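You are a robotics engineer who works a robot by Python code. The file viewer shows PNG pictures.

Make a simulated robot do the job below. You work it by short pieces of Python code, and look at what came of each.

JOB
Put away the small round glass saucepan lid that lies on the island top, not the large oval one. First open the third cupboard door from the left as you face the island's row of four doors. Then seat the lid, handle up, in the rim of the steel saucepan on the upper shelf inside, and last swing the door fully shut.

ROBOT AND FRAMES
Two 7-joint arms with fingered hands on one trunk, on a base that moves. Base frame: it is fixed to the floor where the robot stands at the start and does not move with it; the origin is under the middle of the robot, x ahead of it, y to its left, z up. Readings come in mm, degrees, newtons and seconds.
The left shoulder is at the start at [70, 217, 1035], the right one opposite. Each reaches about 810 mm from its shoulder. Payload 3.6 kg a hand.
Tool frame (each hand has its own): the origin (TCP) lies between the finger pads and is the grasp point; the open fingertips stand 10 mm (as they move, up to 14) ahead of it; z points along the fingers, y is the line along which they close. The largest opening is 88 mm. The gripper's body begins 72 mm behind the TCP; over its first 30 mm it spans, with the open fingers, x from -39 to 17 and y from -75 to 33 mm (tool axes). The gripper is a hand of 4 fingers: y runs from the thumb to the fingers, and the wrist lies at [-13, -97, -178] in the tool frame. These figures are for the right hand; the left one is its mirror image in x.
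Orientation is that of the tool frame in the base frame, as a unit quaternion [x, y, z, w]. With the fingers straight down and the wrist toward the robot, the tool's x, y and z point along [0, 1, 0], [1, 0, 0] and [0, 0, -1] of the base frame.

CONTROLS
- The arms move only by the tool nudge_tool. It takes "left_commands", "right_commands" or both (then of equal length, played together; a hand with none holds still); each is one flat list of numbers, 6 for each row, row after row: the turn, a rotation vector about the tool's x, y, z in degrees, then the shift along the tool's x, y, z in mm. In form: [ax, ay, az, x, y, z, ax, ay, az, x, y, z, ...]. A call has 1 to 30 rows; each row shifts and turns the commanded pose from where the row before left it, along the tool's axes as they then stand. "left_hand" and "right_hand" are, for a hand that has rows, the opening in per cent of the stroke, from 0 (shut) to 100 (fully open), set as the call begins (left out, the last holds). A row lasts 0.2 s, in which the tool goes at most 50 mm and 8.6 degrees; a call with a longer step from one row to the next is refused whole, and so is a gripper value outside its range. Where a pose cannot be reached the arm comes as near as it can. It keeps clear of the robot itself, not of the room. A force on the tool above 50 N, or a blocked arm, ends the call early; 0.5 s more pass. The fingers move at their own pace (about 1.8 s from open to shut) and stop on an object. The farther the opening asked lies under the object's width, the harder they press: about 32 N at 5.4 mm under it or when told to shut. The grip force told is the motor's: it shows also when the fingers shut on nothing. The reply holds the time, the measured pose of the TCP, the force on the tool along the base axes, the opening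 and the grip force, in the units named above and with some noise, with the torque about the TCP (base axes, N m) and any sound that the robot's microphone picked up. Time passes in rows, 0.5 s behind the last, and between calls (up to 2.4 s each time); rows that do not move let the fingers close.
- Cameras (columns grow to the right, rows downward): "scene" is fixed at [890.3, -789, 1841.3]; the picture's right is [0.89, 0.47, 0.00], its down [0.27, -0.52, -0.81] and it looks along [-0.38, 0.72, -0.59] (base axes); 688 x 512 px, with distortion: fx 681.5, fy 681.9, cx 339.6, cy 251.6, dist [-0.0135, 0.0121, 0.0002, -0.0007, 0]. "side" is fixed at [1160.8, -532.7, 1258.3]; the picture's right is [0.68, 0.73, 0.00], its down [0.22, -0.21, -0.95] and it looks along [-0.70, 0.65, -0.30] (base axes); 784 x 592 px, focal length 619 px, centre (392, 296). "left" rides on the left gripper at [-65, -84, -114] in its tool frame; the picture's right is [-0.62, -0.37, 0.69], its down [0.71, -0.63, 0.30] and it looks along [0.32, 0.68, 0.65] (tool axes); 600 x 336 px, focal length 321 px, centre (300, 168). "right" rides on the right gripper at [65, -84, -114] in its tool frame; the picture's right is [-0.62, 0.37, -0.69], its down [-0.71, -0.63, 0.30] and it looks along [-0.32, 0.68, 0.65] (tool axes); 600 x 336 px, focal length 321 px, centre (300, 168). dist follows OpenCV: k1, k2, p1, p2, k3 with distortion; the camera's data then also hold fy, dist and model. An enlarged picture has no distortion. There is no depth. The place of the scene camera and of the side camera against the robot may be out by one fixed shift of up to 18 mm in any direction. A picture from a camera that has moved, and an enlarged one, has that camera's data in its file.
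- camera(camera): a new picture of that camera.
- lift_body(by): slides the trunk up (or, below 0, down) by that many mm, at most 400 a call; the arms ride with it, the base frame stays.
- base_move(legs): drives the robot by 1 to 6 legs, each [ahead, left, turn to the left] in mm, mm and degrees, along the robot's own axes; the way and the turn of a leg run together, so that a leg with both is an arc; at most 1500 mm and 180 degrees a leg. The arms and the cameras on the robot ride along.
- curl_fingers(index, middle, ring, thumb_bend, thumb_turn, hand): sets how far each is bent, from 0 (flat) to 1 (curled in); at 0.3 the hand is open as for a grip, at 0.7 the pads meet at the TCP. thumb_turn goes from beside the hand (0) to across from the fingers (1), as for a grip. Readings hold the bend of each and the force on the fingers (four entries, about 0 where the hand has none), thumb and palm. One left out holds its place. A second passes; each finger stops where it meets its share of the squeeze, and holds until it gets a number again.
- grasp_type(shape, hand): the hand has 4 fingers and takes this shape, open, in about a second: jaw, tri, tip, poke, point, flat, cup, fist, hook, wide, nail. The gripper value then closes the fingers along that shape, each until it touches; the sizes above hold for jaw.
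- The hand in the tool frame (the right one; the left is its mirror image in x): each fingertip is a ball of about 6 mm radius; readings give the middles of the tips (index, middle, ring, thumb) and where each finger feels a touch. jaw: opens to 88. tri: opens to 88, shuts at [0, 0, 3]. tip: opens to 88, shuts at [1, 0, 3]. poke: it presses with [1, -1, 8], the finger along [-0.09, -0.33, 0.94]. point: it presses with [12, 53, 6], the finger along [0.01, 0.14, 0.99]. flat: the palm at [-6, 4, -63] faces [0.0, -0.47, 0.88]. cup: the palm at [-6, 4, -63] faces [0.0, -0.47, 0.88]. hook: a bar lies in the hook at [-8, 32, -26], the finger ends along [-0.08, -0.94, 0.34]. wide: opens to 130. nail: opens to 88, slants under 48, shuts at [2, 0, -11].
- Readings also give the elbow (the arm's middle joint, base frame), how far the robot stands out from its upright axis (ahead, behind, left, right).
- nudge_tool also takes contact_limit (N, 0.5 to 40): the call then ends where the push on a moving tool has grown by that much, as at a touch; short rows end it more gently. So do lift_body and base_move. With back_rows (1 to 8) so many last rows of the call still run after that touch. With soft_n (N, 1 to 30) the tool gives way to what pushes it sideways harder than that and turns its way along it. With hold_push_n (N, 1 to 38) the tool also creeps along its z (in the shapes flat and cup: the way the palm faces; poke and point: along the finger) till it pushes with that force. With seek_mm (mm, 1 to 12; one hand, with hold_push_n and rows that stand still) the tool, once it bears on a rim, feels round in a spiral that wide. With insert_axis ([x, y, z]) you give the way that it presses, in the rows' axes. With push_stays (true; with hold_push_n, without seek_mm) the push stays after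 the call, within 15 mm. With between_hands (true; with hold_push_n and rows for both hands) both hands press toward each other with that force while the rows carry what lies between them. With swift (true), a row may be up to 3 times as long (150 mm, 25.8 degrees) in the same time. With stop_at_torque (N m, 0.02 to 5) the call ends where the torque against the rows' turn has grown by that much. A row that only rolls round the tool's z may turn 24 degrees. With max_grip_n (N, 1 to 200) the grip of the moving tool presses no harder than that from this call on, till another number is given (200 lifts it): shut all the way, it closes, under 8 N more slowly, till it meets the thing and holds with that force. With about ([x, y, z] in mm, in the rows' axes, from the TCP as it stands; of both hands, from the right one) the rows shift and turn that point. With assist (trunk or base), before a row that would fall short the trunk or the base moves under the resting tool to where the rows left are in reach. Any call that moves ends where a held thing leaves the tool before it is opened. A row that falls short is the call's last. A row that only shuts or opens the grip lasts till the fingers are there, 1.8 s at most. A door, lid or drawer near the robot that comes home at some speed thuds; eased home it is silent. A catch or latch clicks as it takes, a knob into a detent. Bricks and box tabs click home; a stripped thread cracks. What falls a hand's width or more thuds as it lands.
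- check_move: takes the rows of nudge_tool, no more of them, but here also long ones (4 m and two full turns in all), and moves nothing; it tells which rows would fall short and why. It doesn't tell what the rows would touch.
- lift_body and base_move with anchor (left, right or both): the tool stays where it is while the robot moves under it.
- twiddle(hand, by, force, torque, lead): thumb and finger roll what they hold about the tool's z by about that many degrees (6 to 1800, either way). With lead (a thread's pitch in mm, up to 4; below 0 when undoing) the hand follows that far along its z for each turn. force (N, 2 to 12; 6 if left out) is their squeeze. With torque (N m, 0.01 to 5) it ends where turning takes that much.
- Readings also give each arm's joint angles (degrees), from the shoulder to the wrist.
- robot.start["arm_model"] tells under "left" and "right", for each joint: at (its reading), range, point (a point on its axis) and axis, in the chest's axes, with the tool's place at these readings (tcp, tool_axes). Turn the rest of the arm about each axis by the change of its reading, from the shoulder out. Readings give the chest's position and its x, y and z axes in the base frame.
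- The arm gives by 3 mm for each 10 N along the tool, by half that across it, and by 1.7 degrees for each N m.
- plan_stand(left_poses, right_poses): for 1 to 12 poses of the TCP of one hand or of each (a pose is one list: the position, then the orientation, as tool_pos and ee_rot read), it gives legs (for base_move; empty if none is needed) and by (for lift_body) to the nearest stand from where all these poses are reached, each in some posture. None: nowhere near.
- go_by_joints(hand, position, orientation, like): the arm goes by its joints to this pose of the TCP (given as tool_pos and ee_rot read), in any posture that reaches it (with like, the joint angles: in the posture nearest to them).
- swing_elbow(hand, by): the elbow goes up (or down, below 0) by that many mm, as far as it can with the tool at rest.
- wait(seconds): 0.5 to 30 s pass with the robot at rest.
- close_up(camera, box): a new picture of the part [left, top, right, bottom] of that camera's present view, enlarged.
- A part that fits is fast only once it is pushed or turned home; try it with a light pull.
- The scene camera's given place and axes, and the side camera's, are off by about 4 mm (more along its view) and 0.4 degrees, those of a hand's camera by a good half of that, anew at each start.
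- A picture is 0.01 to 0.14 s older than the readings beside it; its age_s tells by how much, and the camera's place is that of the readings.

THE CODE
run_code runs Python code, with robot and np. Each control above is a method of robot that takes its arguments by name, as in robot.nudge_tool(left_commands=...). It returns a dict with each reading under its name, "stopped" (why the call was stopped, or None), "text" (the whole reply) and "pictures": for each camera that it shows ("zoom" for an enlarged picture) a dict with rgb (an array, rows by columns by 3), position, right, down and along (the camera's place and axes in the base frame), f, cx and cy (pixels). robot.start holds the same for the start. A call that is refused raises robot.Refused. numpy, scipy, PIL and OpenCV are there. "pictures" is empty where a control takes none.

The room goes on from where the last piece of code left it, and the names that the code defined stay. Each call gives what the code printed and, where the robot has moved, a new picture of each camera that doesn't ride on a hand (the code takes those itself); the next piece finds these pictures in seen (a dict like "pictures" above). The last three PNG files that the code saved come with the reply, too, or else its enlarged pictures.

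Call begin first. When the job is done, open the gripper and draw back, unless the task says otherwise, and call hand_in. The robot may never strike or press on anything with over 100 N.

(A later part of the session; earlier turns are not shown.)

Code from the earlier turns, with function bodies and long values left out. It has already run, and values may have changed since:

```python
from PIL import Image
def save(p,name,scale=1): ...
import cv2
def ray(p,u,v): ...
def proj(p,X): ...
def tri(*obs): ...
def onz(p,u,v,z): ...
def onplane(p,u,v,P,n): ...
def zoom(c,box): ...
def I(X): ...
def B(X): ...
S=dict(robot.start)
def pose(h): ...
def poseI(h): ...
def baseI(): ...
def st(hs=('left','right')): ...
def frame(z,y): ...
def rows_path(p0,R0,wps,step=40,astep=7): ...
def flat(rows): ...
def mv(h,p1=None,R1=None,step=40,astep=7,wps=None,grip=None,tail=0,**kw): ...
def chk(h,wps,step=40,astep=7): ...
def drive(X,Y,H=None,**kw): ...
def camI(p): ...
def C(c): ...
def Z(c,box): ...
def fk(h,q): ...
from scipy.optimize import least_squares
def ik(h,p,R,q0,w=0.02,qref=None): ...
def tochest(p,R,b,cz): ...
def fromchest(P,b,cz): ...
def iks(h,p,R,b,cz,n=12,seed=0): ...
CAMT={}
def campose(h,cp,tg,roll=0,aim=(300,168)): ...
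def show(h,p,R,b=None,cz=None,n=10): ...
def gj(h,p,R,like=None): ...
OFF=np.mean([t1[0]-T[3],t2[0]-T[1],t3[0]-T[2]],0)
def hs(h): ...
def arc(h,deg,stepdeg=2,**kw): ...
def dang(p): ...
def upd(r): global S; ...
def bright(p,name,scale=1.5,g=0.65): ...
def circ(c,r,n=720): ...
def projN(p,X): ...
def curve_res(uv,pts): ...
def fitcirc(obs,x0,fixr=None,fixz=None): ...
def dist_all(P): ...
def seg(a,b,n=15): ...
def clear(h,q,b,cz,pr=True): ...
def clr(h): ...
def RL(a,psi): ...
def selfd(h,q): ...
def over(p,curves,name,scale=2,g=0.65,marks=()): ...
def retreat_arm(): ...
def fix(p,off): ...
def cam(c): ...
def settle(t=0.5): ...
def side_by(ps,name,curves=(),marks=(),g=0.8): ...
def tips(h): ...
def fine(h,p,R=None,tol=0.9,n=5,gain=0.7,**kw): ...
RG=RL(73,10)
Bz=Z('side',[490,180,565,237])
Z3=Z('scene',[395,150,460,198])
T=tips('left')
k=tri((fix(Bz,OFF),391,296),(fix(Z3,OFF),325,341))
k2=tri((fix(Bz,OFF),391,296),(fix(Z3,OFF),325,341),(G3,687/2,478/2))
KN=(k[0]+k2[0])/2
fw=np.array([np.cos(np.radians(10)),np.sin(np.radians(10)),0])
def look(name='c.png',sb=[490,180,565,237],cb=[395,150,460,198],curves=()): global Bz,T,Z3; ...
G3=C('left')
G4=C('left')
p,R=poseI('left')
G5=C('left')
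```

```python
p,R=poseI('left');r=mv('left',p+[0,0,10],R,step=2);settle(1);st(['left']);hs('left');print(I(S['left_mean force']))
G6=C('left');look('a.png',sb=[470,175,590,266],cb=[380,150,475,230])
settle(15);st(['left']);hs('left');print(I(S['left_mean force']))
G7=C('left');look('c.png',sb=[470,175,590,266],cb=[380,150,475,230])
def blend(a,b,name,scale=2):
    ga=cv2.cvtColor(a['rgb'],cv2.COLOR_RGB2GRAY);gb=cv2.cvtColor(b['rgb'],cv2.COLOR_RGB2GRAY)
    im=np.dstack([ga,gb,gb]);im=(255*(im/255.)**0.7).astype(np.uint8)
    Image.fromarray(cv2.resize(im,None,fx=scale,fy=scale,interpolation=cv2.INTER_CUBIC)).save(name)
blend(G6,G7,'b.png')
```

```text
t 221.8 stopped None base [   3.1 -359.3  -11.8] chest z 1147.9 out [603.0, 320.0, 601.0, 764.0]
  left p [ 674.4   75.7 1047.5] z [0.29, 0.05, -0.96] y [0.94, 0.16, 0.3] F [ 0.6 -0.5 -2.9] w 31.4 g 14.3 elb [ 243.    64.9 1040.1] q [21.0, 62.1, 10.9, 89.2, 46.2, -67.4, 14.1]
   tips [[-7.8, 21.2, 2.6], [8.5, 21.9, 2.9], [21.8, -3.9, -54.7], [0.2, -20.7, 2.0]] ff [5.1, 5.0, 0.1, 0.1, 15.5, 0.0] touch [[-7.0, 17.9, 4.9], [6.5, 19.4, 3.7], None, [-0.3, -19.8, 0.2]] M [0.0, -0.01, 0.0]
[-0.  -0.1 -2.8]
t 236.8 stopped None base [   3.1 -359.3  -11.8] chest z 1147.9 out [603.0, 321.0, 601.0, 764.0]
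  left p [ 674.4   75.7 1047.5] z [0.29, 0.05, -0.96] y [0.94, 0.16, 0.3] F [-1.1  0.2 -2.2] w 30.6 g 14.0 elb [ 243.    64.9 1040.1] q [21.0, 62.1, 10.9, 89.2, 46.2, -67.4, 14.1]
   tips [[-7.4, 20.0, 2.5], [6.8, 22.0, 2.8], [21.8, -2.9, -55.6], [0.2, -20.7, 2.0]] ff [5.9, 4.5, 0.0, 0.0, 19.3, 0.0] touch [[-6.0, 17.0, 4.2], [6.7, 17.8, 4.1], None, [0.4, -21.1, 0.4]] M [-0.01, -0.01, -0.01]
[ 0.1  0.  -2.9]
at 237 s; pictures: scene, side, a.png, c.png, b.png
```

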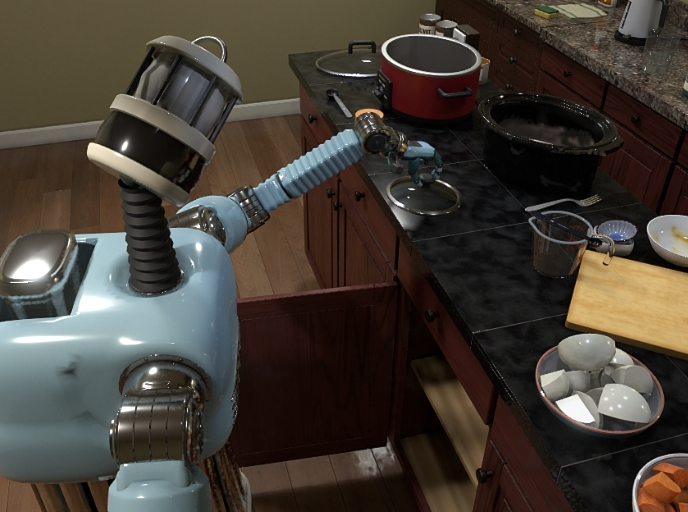

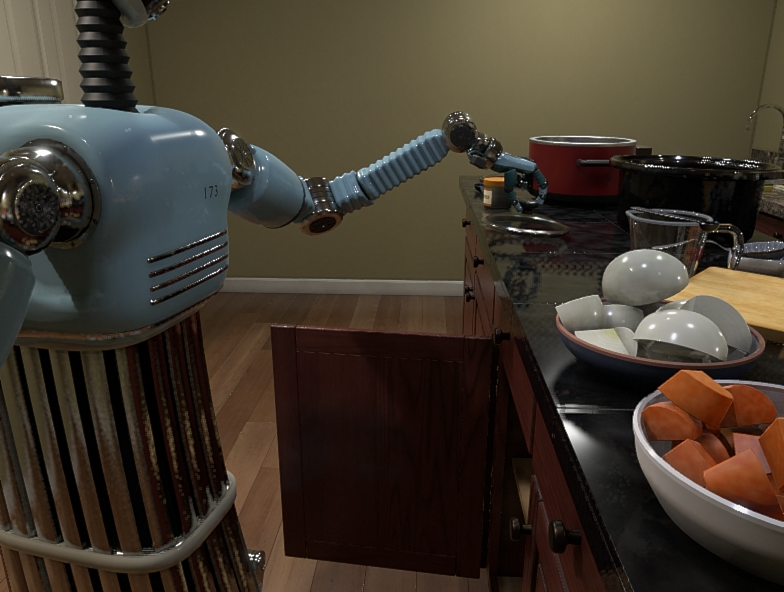

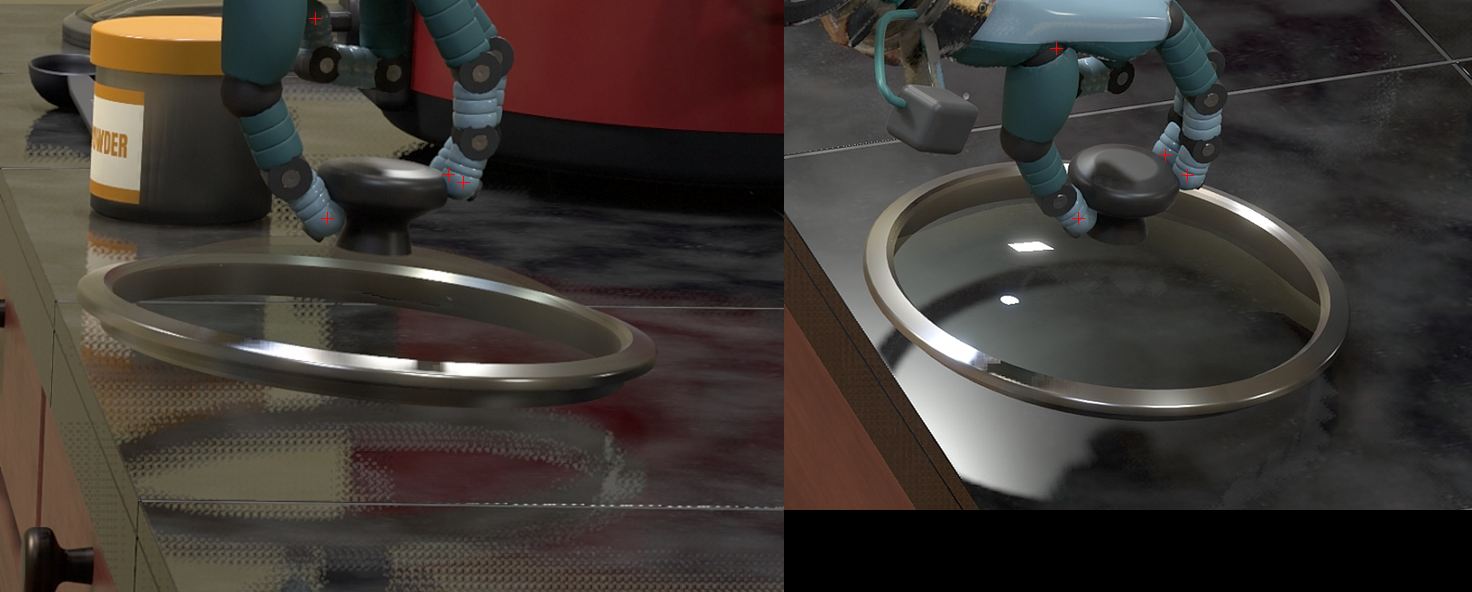

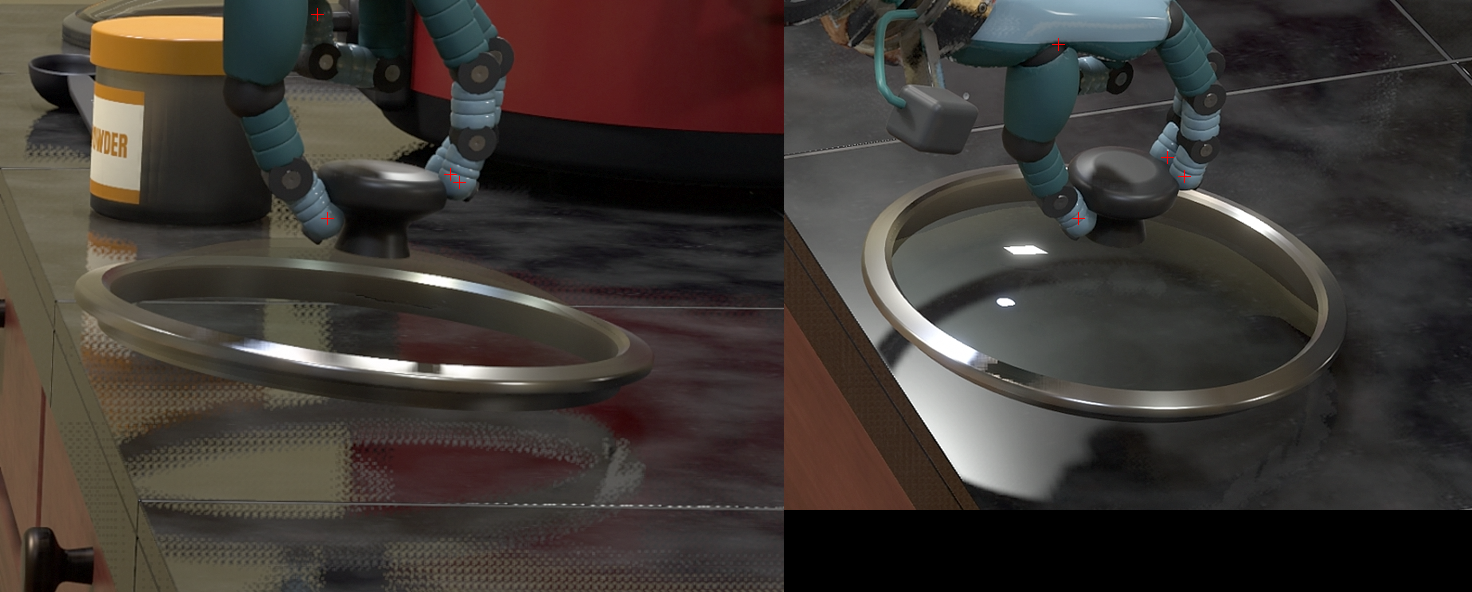

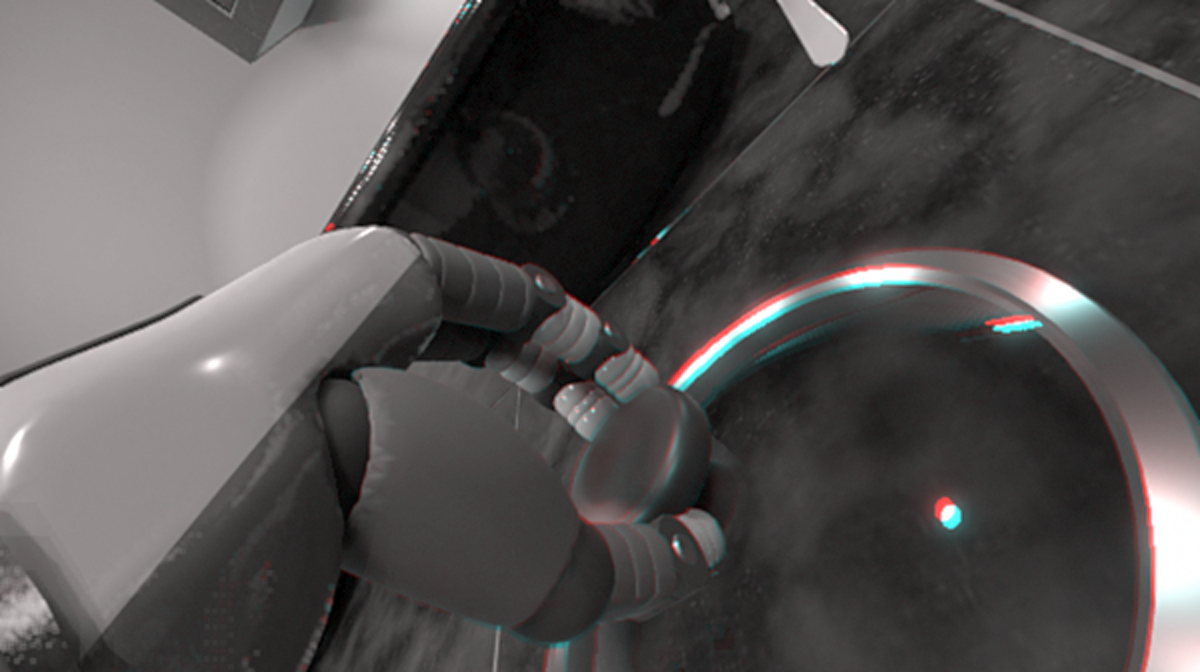

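```python
p,R=poseI('left')
mv('left',p+[8,1,0],RL(70,10),step=3,astep=1);settle()
p,R=poseI('left')
r=mv('left',p+[0,0,-19],R,step=1.5,contact_limit=3);settle();st(['left']);hs('left');print(I(S['left_mean force']))
look('a.png',sb=[470,175,590,266],cb=[380,150,475,230])
```

```text
!! stopped in row 13 (left hand) : the force on the tool changed by as much as was asked; the commanded pose now lies on the row's line, as far along as the tool got
STOP stopped in row 13 (left hand): the force on the tool changed by as much as was asked; the commanded pose now lies on the row's line, as far along as the tool got
t 241.8 stopped None base [   3.1 -359.3  -11.8] chest z 1147.9 out [609.0, 321.0, 603.0, 765.0]
  left p [ 682.3   77.8 1033.2] z [0.34, 0.06, -0.94] y [0.92, 0.16, 0.35] F [ 0.1  0.1 -1.1] w 30.2 g 14.2 elb [ 236.2   66.1 1027.7] q [17.9, 60.1, 12.2, 89.6, 43.1, -62.4, 14.7]
   tips [[-7.4, 20.0, 2.5], [6.8, 22.0, 2.8], [21.8, -2.9, -55.6], [0.4, -21.3, 3.9]] ff [7.0, 5.5, 0.0, 0.0, 17.3, 0.0] touch [[-6.0, 17.0, 4.1], [7.0, 18.5, 4.5], None, [-0.2, -21.1, 0.1]] M [0.02, -0.17, 0.0]
[ 0.1 -0.4 -1.5]
at 242 s; pictures: scene, side, a.png
```

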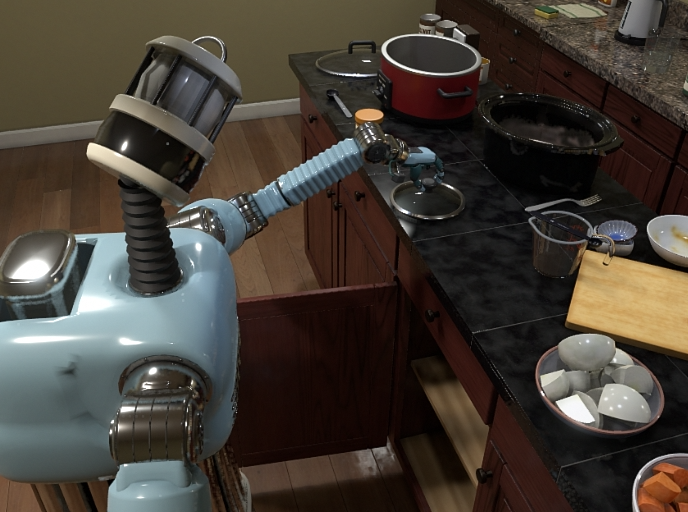

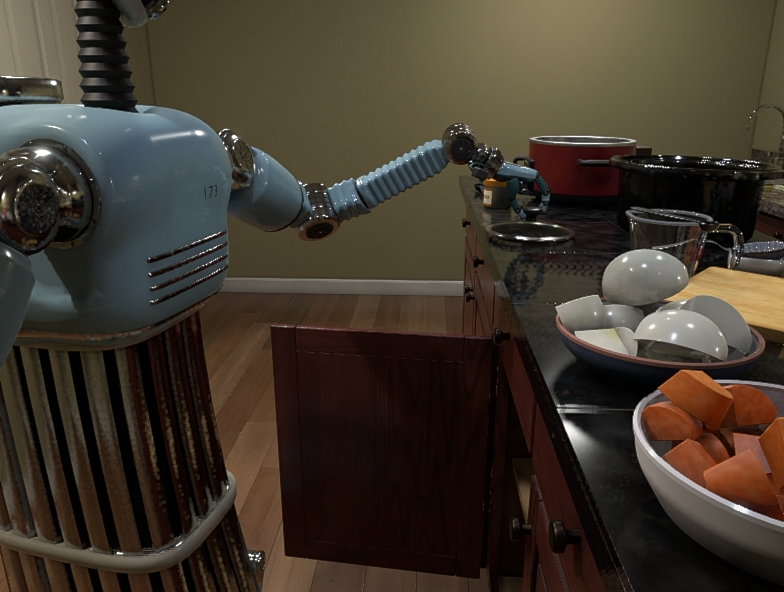

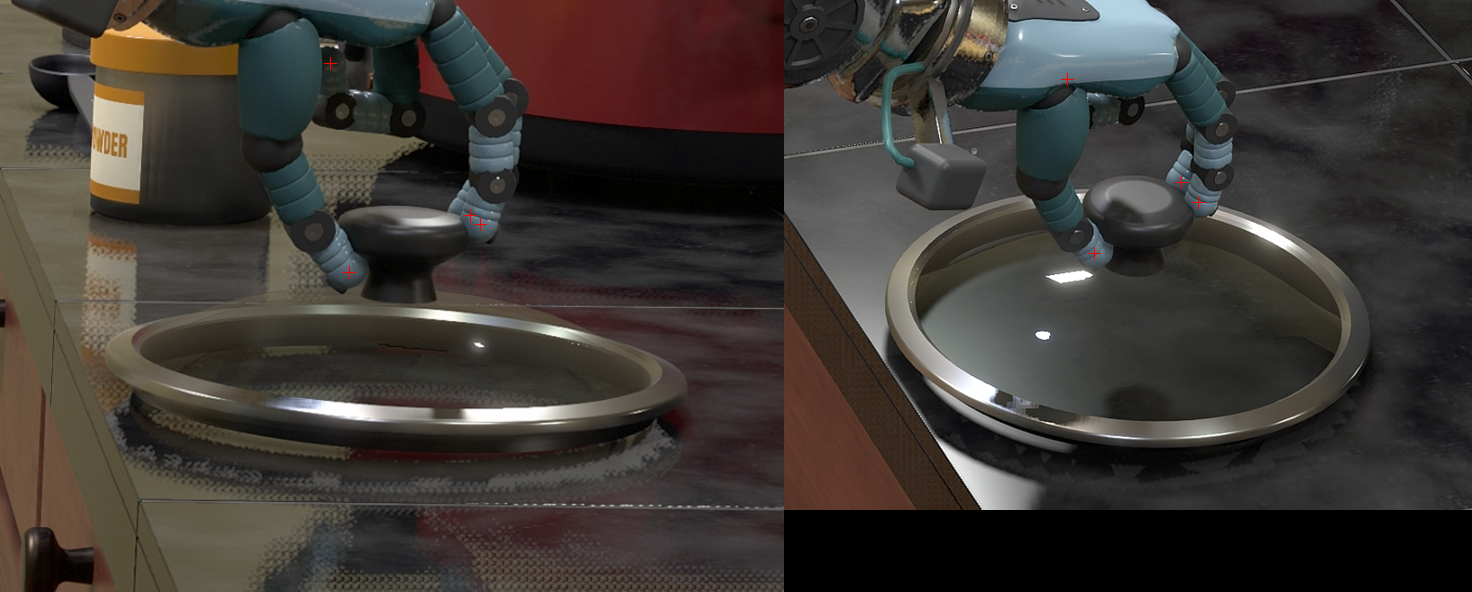

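```python
p,R=poseI('left')
r=mv('left',p+[0,0,-2],R,step=1);settle();st(['left']);print(I(S['left_mean force']))
r=upd(robot.nudge_tool(left_commands=[0]*6,left_hand=64));settle();st(['left']);hs('left')
p,R=poseI('left');RG=RL(80,10)
mv('left',p+[0,0,2],RG,step=2,astep=2,contact_limit=3);settle();st(['left']);hs('left')
look('a.png',sb=[492,180,567,237],cb=[397,150,462,198])
```

```text
t 243.0 stopped None base [   3.1 -359.3  -11.8] chest z 1146.6 out [609.0, 321.0, 602.0, 765.0]
  left p [ 682.1   76.5 1031.9] z [0.34, 0.06, -0.94] y [0.92, 0.16, 0.35] F [-0.9 -0.2 -0.1] w 30.2 g 13.9 elb [ 236.9   64.7 1026.8] q [18.0, 60.1, 11.9, 89.5, 43.0, -62.4, 14.8]
[-0.8  0.   0.2]
t 245.2 stopped None base [   3.1 -359.3  -11.8] chest z 1146.6 out [614.0, 321.0, 604.0, 765.0]
  left p [ 681.9   76.9 1031.2] z [0.33, 0.07, -0.94] y [0.93, 0.17, 0.34] F [ 1.  -0.6  1.6] w 54.2 g 0.1 elb [ 237.8   60.3 1027.2] q [18.2, 60.2, 11.6, 89.4, 43.1, -62.7, 14.7]
   tips [[-8.0, 33.7, 2.4], [7.1, 34.4, 2.7], [21.2, -6.0, -46.7], [0.1, -33.9, 2.4]] ff [0.0, 0.1, 0.0, 0.0, 0.8, 0.1] touch [None, None, None, [0.1, -37.5, 9.4]] M [0.02, 0.02, 0.01]
t 247.2 stopped None base [   3.1 -359.3  -11.8] chest z 1146.6 out [620.0, 321.0, 608.0, 765.0]
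  left p [ 683.    77.9 1033.6] z [0.17, 0.03, -0.99] y [0.97, 0.17, 0.17] F [-0.2  0.2 -0.1] w 55.7 g 0.1 elb [ 266.4   58.8 1048.7] q [32.9, 61.2, 0.9, 80.9, 46.9, -72.9, 11.3]
   tips [[-8.0, 33.7, 2.4], [7.1, 34.4, 2.7], [21.2, -6.0, -46.7], [-0.9, -34.5, 3.5]] ff [0.0, 0.0, 0.0, 0.1, 0.1, 0.0] touch None M [-0.02, 0.01, 0.0]
at 247 s; pictures: scene, side, a.png
```

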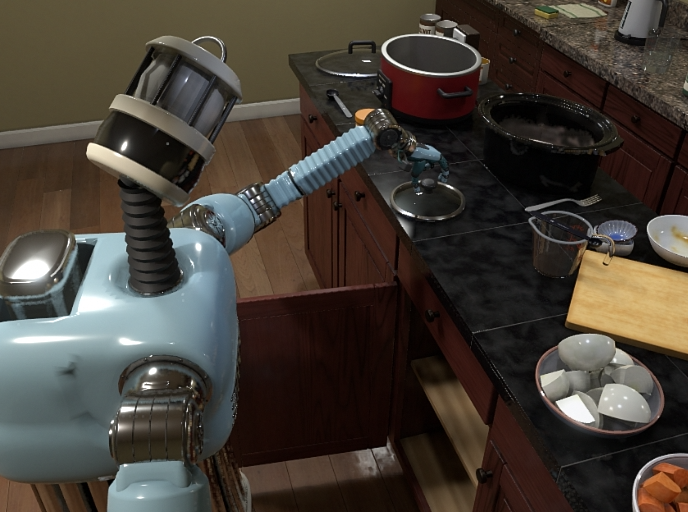

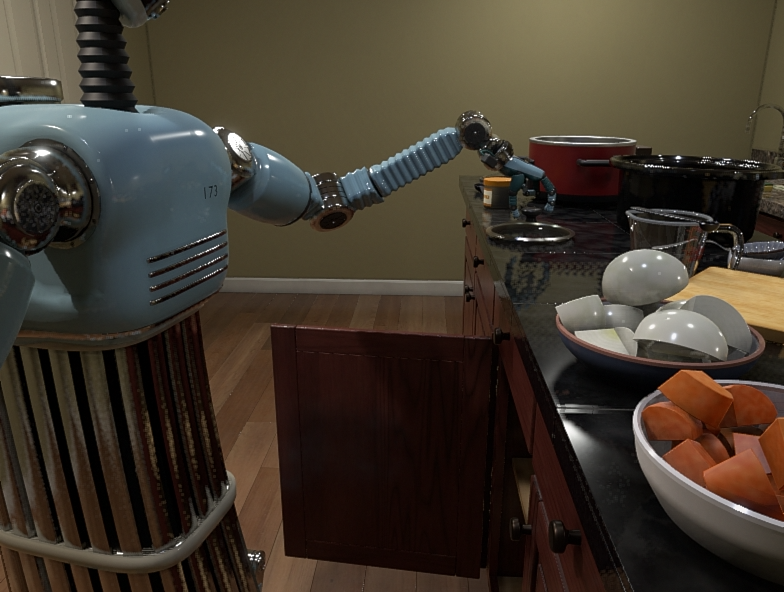

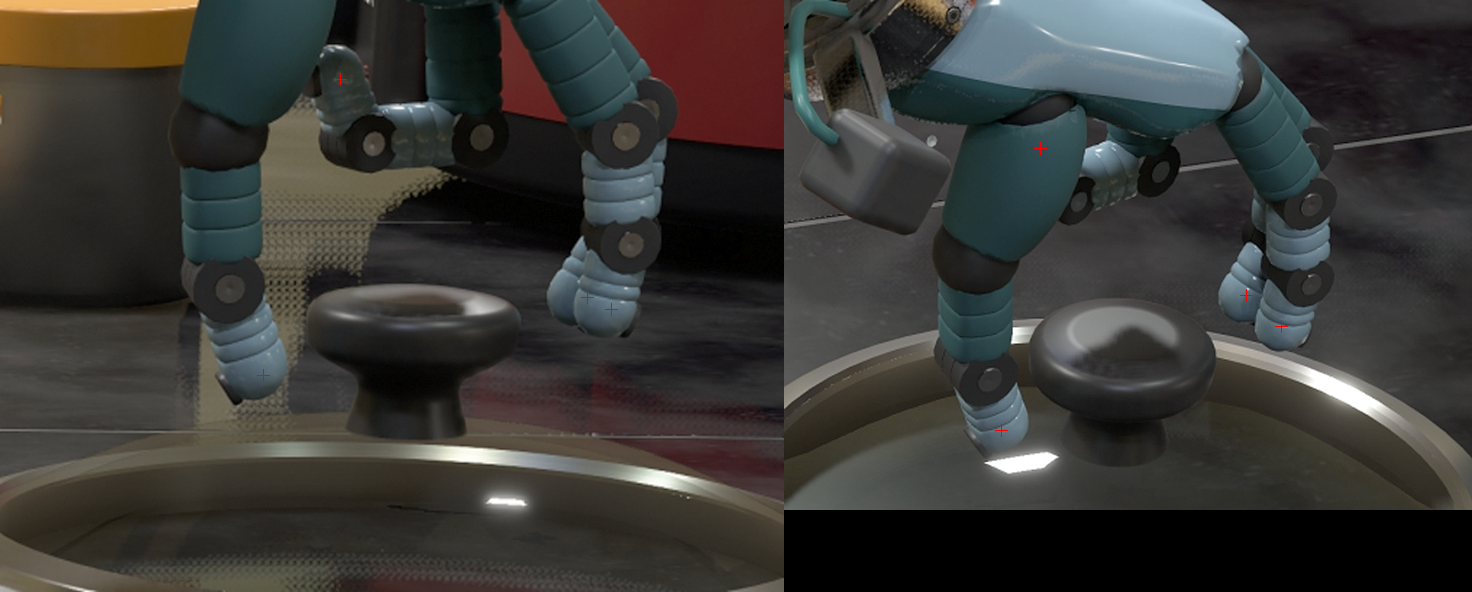

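```python
k=tri((Bz,415,294),(Z3,339,331));print(k)
d1=tri((Bz,256,368),(Z3,216,425))[0]-T[3];d2=tri((Bz,604,306),(Z3,499,322))[0]-T[0];print(d1,d2)
KN=k[0]-0.5*(d1+d2)/2
fine('left',KN+1.5*fw+[0,0,-12.8],RG,contact_limit=2.5,n=5,tol=0.8);st(['left']);hs('left')
look('a.png',sb=[492,180,567,237],cb=[397,150,462,198])
```

```text
(array([ 680.5,   79.5, 1039.3]), array([0.6, 0.6]))
[-1.3 -0.8  1.7] [-0.9 -0.8  1.1]
fine left 4 [-0.   0.8 -0.5]
t 253.5 stopped None base [   3.1 -359.3  -11.8] chest z 1146.6 out [620.0, 321.0, 611.0, 765.0]
  left p [ 682.5   81.  1025.3] z [0.17, 0.03, -0.98] y [0.97, 0.17, 0.18] F [ 0.3 -0.4  0.2] w 55.5 g 0.0 elb [ 262.9   56.8 1048.5] q [31.3, 61.1, 1.6, 80.7, 47.0, -71.5, 10.7]
   tips [[-8.0, 33.7, 2.4], [7.1, 34.4, 2.7], [21.2, -6.0, -46.7], [0.3, -35.1, 2.9]] ff [0.0, 0.0, 0.0, 0.0, 0.0, 0.0] touch None M [0.01, -0.05, 0.0]
at 253 s; pictures: scene, side, a.png
```

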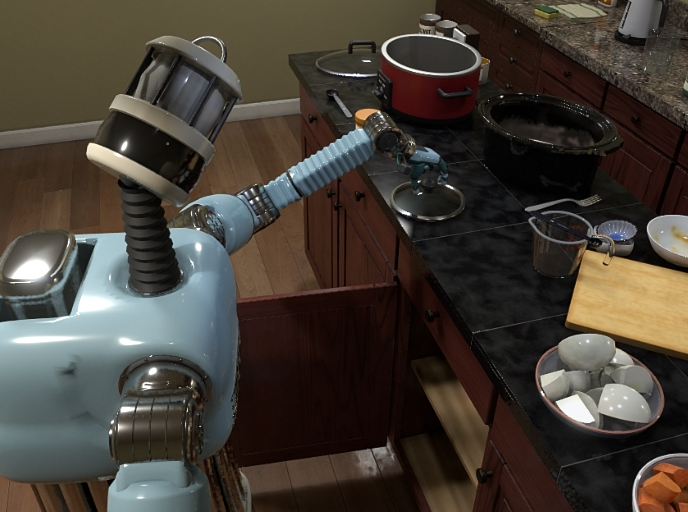

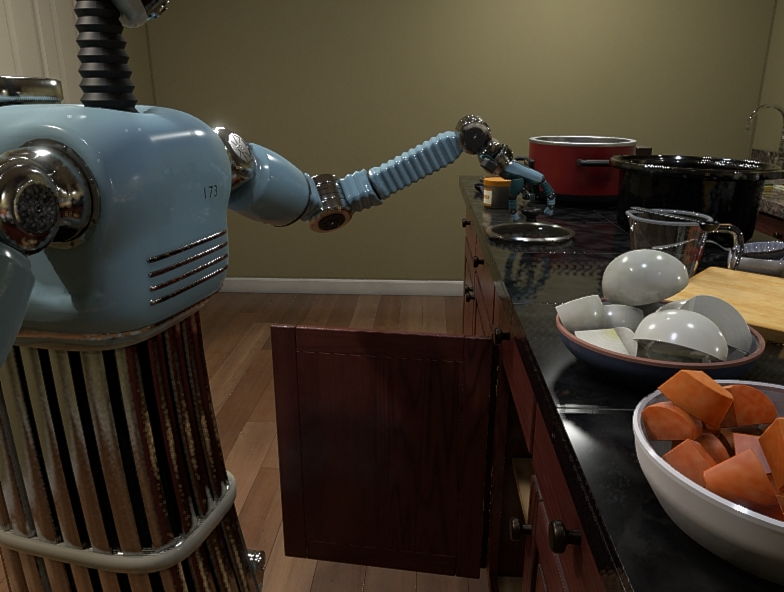

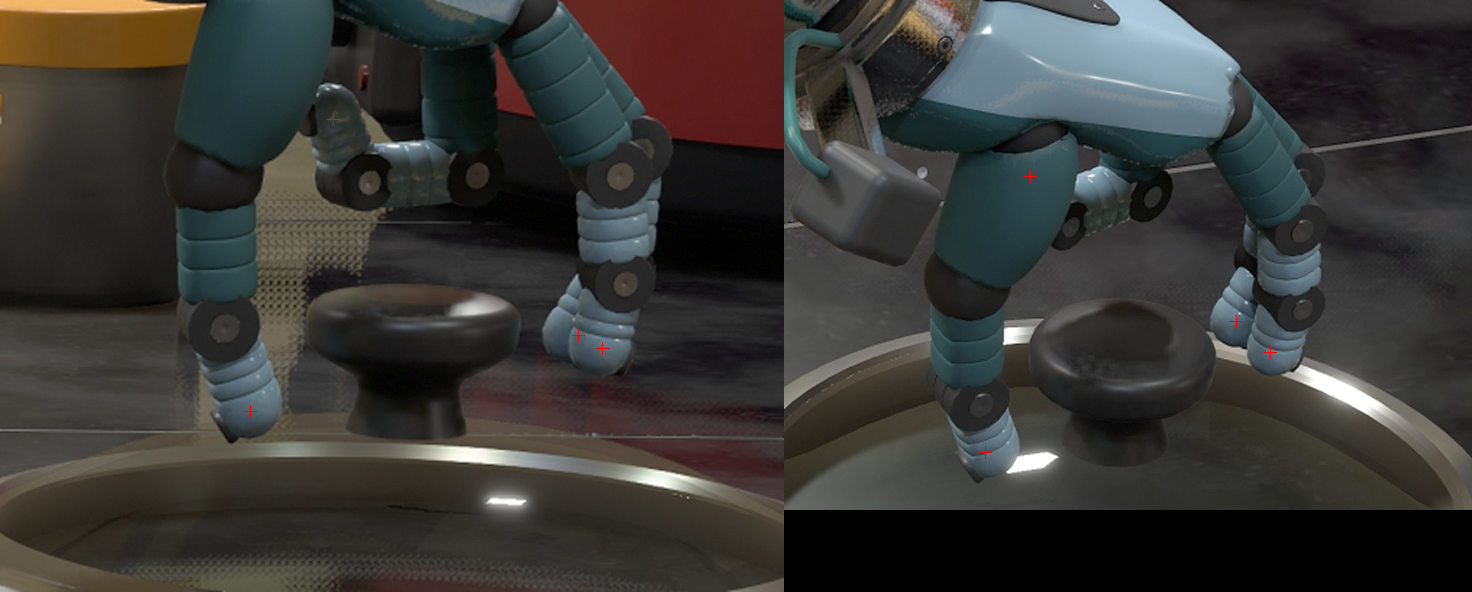

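```python
fine('left',[682.6,78.6,1026.0],RG,contact_limit=2.5,n=4,tol=0.8);st(['left'])
r=upd(robot.nudge_tool(left_commands=[0]*6,left_hand=0,max_grip_n=6));settle();st(['left']);hs('left')
r=upd(robot.nudge_tool(left_commands=[0]*12,left_hand=0,max_grip_n=12));settle();st(['left']);hs('left')
look('a.png',sb=[492,180,567,237],cb=[397,150,462,198]);GREST=C('left');POSE_REST=poseI('left');over(GREST,[],'b.png',2,0.8,marks=T)
```

```text
fine left 2 [-0.4 -0.3 -0.4]
t 256.1 stopped None base [   3.1 -359.3  -11.8] chest z 1146.6 out [620.0, 321.0, 608.0, 765.0]
  left p [ 682.2   78.3 1025.6] z [0.17, 0.03, -0.98] y [0.97, 0.17, 0.18] F [-0.3 -0.7 -0.1] w 55.5 g 0.0 elb [ 261.4   56.8 1046.7] q [31.4, 61.0, 1.3, 81.2, 46.3, -71.8, 11.8]
t 258.1 stopped None base [   3.1 -359.3  -11.8] chest z 1146.8 out [615.0, 321.0, 608.0, 765.0]
  left p [ 682.6   78.6 1026.1] z [0.17, 0.03, -0.98] y [0.97, 0.17, 0.17] F [-1.3 -0.6  2.5] w 31.4 g 6.0 elb [ 262.3   57.4 1045.6] q [31.6, 61.1, 1.3, 81.1, 46.5, -72.2, 11.6]
   tips [[-8.4, 23.2, 3.4], [7.1, 24.0, 3.1], [21.2, -6.0, -46.7], [-0.5, -22.1, 3.0]] ff [1.1, 1.4, 0.0, 0.0, 5.9, 0.0] touch [[-5.5, 19.3, 1.6], [5.6, 18.5, 1.4], None, [0.0, -23.0, 7.2]] M [-0.05, 0.12, -0.01]
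t 259.5 stopped None base [   3.1 -359.3  -11.8] chest z 1146.8 out [614.0, 321.0, 608.0, 765.0]
  left p [ 682.8   78.4 1026. ] z [0.17, 0.03, -0.99] y [0.97, 0.17, 0.17] F [-0.5 -0.8  3.4] w 29.5 g 12.0 elb [ 262.3   57.4 1045.6] q [31.8, 61.1, 1.2, 81.0, 46.6, -72.2, 11.5]
   tips [[-7.0, 20.9, 2.5], [7.5, 22.2, 2.7], [20.6, -5.0, -54.6], [-0.3, -21.6, 2.8]] ff [5.4, 5.2, 0.0, 0.0, 16.8, 0.0] touch [[-5.8, 17.7, 2.5], [7.1, 18.9, 2.1], None, [-1.1, -21.3, 3.9]] M [-0.03, 0.2, -0.06]
at 260 s; pictures: scene, side, a.png, b.png
```

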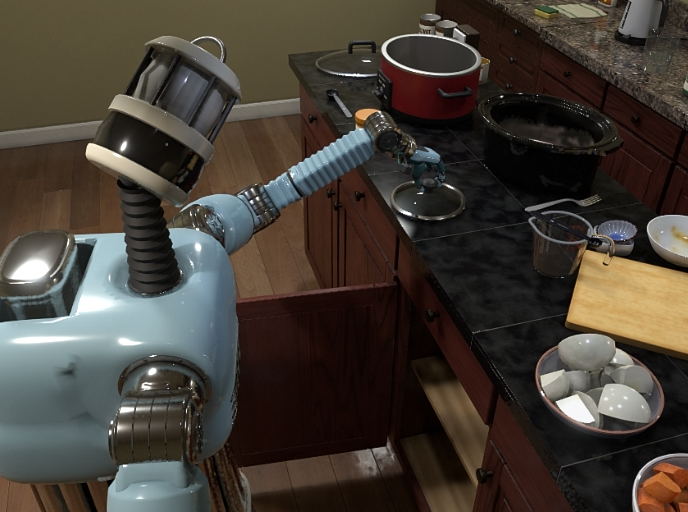

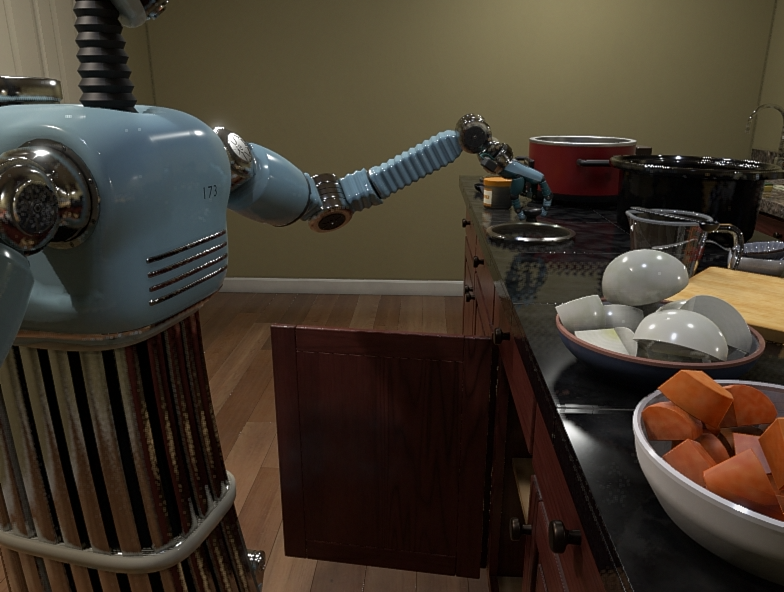

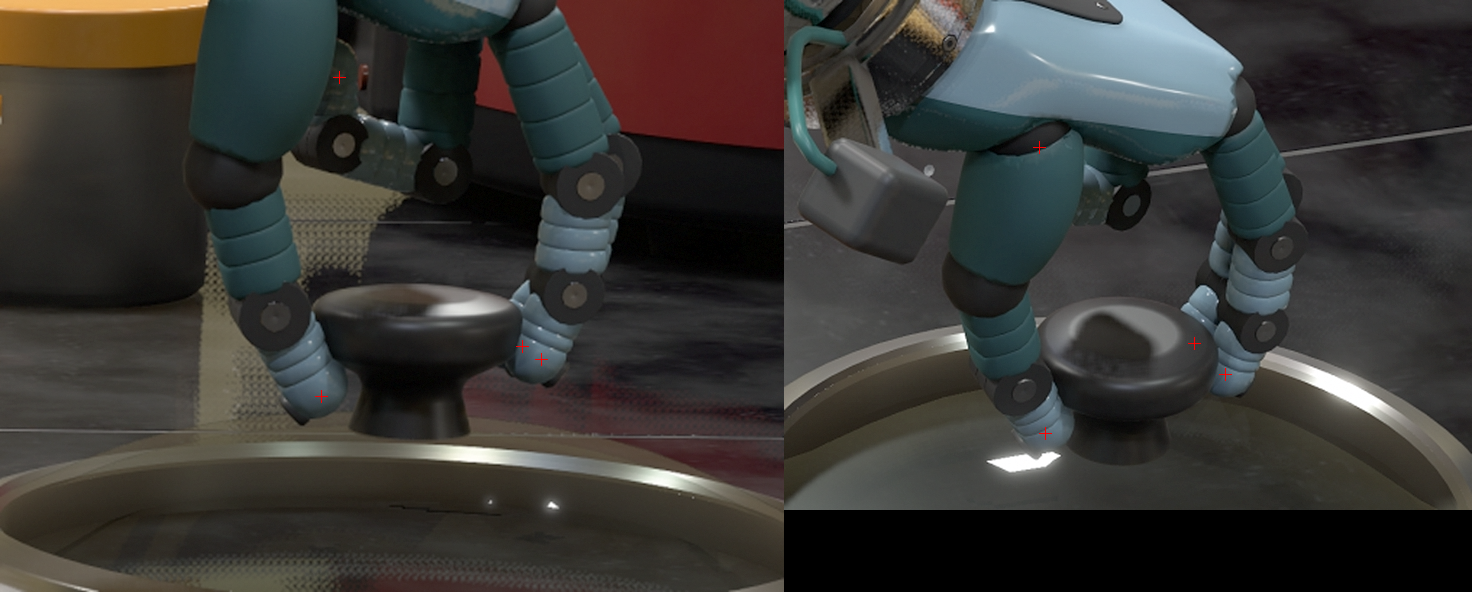

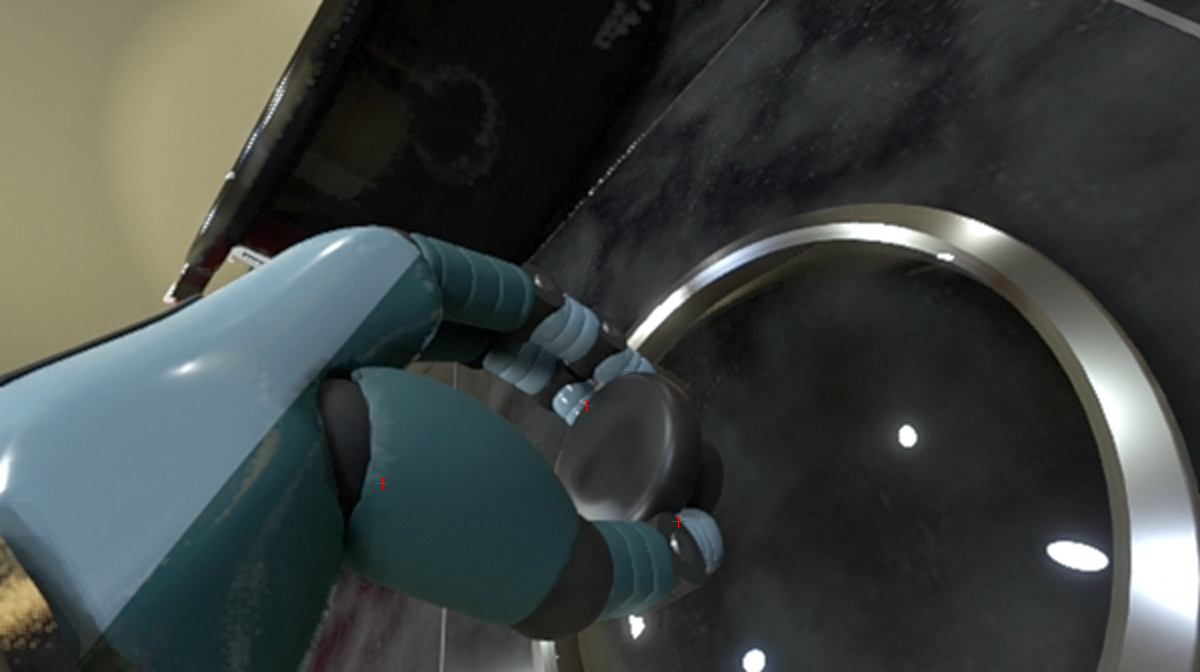

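```python
p,R=poseI('left');r=mv('left',p+[0,0,18],R,step=2);settle(1);st(['left']);hs('left');print(I(S['left_mean force']))
G6=C('left');look('a.png',sb=[473,175,593,266],cb=[382,150,477,230])
settle(15);st(['left']);hs('left');print(I(S['left_mean force']))
G7=C('left');look('c.png',sb=[473,175,593,266],cb=[382,150,477,230])
blend(G6,G7,'b.png')
```

```text
t 262.6 stopped None base [   3.1 -359.3  -11.8] chest z 1144.5 out [615.0, 321.0, 608.0, 764.0]
  left p [ 682.9   78.5 1041.5] z [0.17, 0.03, -0.99] y [0.97, 0.17, 0.17] F [-1.1 -0.2 -2.8] w 30.2 g 12.1 elb [ 268.1   54.8 1055.6] q [34.7, 61.3, 0.2, 80.8, 46.5, -74.0, 11.4]
   tips [[-7.0, 21.0, 3.7], [7.8, 22.1, 3.4], [21.4, -4.1, -56.5], [0.9, -20.6, 1.6]] ff [5.1, 6.3, 0.1, 0.0, 18.7, 0.0] touch [[-5.7, 17.4, 2.0], [5.8, 19.7, 2.1], None, [0.0, -19.6, 0.0]] M [0.03, 0.0, 0.03]
[-0.1  0.1 -3. ]
t 277.6 stopped None base [   3.1 -359.3  -11.8] chest z 1144.5 out [615.0, 321.0, 608.0, 764.0]
  left p [ 682.9   78.6 1041.5] z [0.17, 0.03, -0.99] y [0.97, 0.17, 0.17] F [-0.4  0.1 -2.3] w 31.3 g 12.2 elb [ 268.1   54.8 1055.6] q [34.7, 61.3, 0.2, 80.8, 46.5, -74.0, 11.4]
   tips [[-7.0, 21.0, 3.7], [7.8, 22.1, 3.4], [21.4, -4.1, -56.5], [0.9, -20.6, 1.6]] ff [4.9, 7.0, 0.0, 0.0, 19.0, 0.0] touch [[-6.6, 18.0, 1.0], [7.2, 18.0, 1.3], None, [-0.1, -19.7, 0.0]] M [0.01, -0.03, 0.0]
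[-0. -0. -3.]
at 278 s; pictures: scene, side, a.png, c.png, b.png
```

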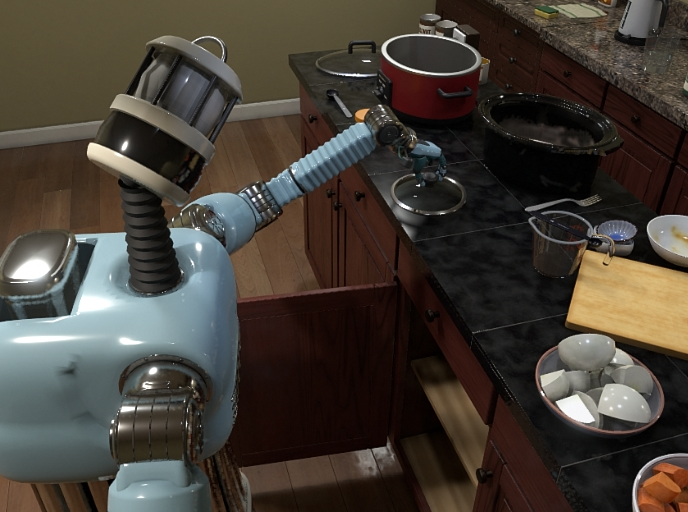

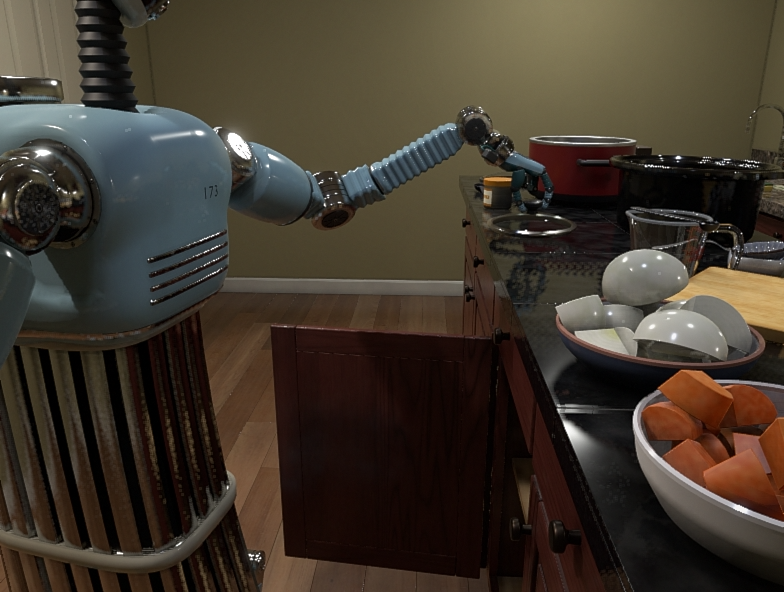

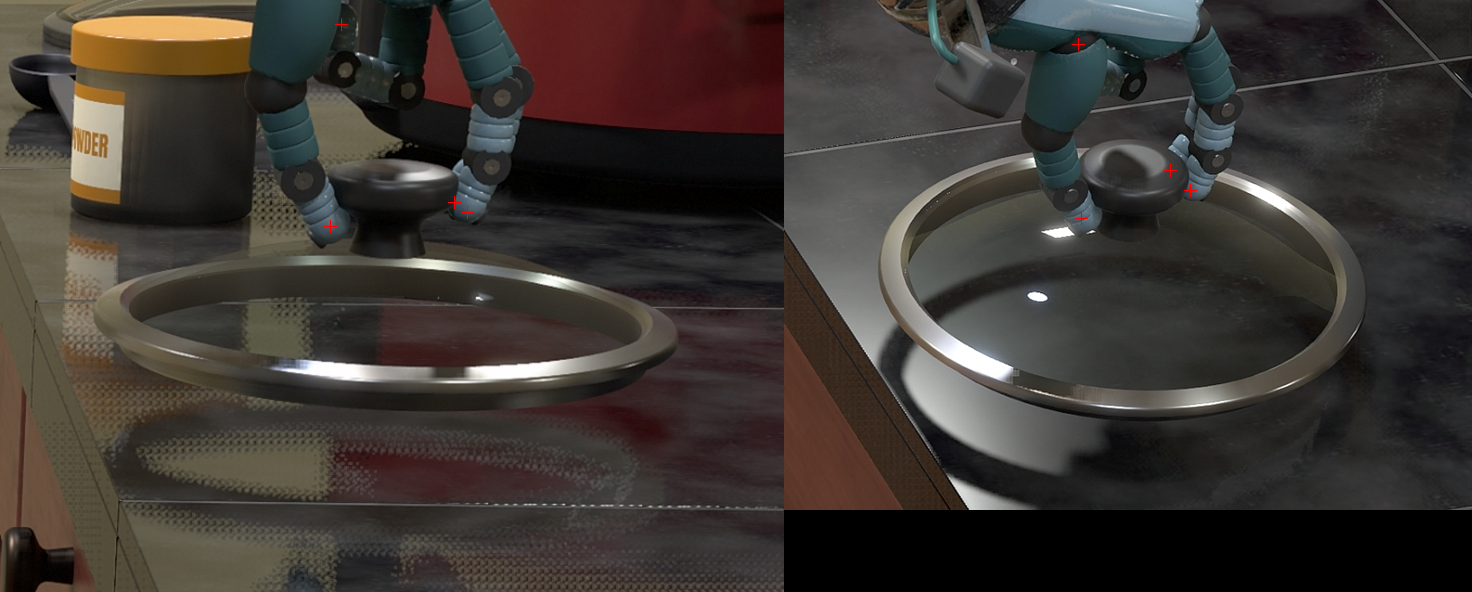

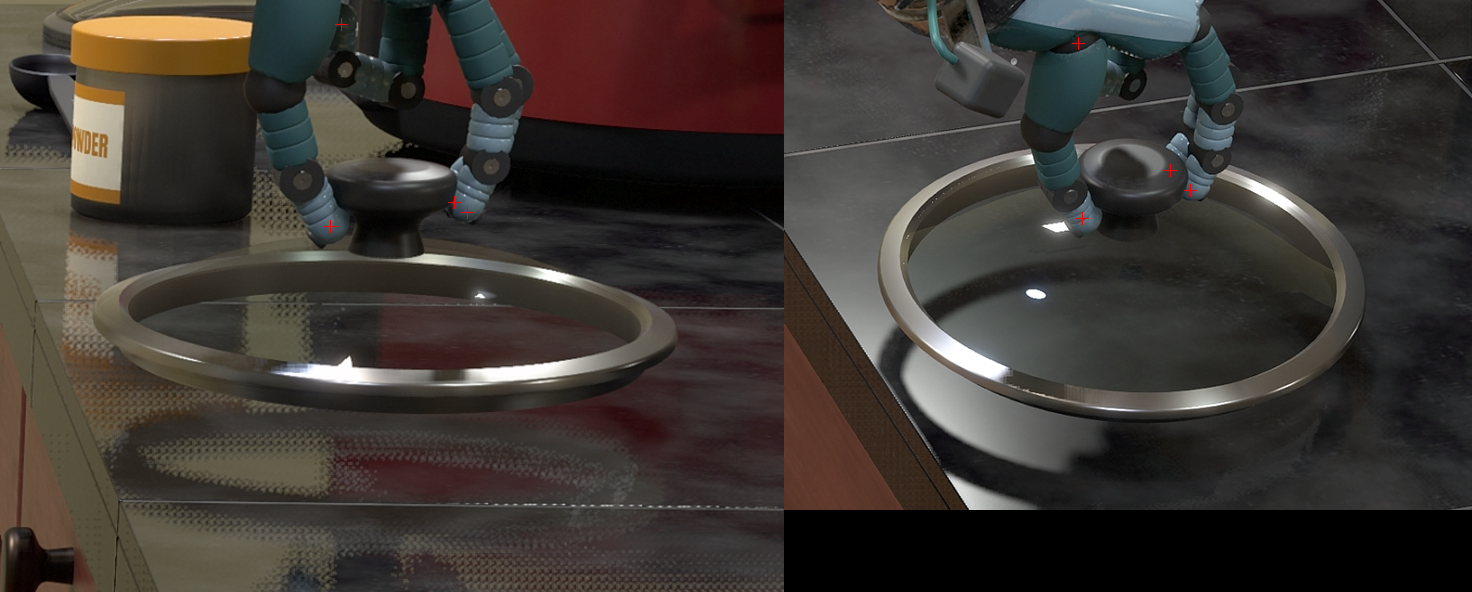

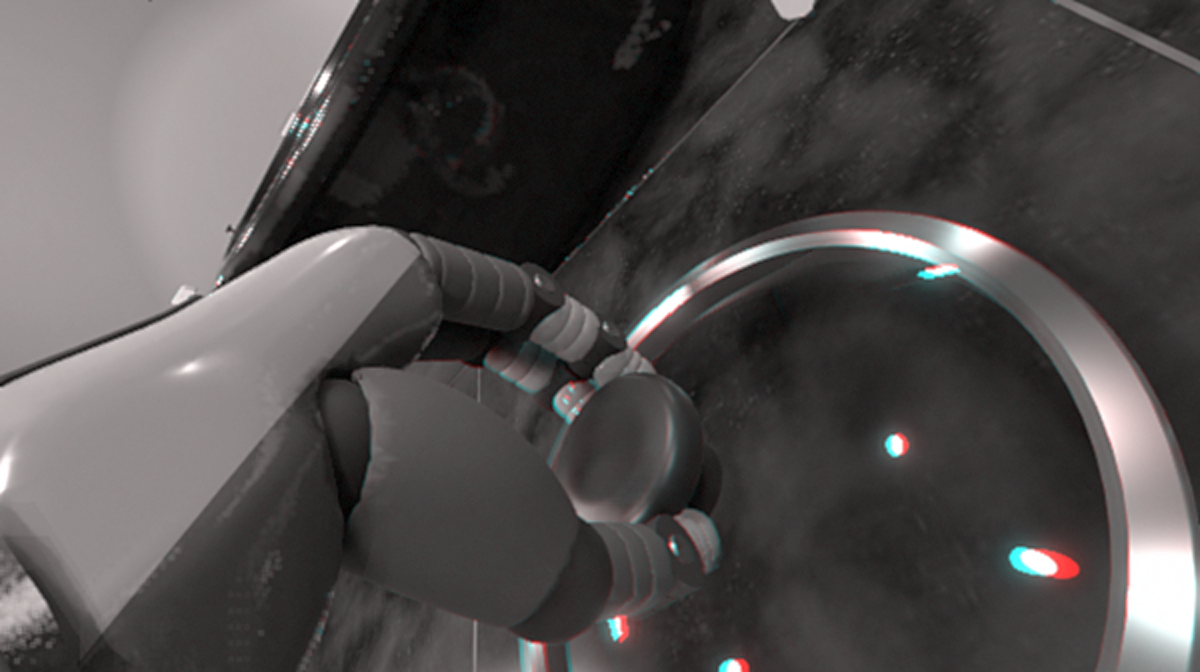

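```python
def circn(c,n,r,N=720):
    n=np.array(n,float);n/=np.linalg.norm(n);u=np.cross([0,1,0],n);u/=np.linalg.norm(u);v=np.cross(n,u)
    t=np.linspace(0,2*np.pi,N,endpoint=False);return np.array(c)+r*(np.outer(np.cos(t),u)+np.outer(np.sin(t),v))
def fitn(obs,x0,r=None):
    def f(x):
        n=[x[3]/100,x[4]/100,1];rr=x[5] if r is None else r
        return np.concatenate([np.array(curve_res(projN(p,circn(x[:3],n,rr,1440)),np.array(pts,float)))*np.linalg.norm(x[:3]-p['position'])/p['f'] for p,pts in obs])
    s=least_squares(f,np.array(x0,float)+1e-3,jac='3-point',diff_step=None,x_scale=1);return s.x,s.fun
# inner edge of the steel ring, where it shows against the glass / skirt
si=[(129,313),(180,345),(260,361),(380,369),(500,368),(590,356),(645,325),(600,292),(500,268),(390,261),(250,265),(170,284)]
ci=[(906-784,272),(930-784,320),(990-784,362),(1070-784,386),(1160-784,391),(1250-784,372),(1315-784,330),(1337-784,280),(1310-784,227),(1240-784,181),(990-784,178),(930-784,220)]
Bzz=Bz;Z3z=Z3
a=fix(Z('side',[485,205,580,245]),OFF);b=fix(Z('scene',[385,168,472,222]),OFF)
bright(a,'a.png',1.7,0.8);bright(b,'b.png',1.7,0.8)
_,_,pts,axs=fk('left',S['left_joint angles']);bb=baseI();cz=S['chest position'][2]
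W=fromchest(pts,bb,cz);Ax=fromchest(axs,[0,0,bb[2]],0);print(W[5],Ax[5].round(2).tolist(),Ax[4].round(2).tolist())
p,R=poseI('left');Wp=p+R@[13,-97,-178];print(Wp)
wz=fix(Z('side',[440,95,520,165]),OFF);ws=fix(Z('scene',[352,95,422,155]),OFF)
side_by([wz,ws],'c.png',[circn(Wp+s*Ax[5],Ax[5],34) for s in(-35,35)],[Wp,Wp+[0,0,40],Wp+[0,0,50]])
```

```text
[ 551.6   68.7 1199.6] [0.04, -0.99, -0.15] [-0.86, 0.04, -0.5]
[ 556.7   68.6 1200.3]
at 278 s; pictures: a.png, b.png, c.png
```

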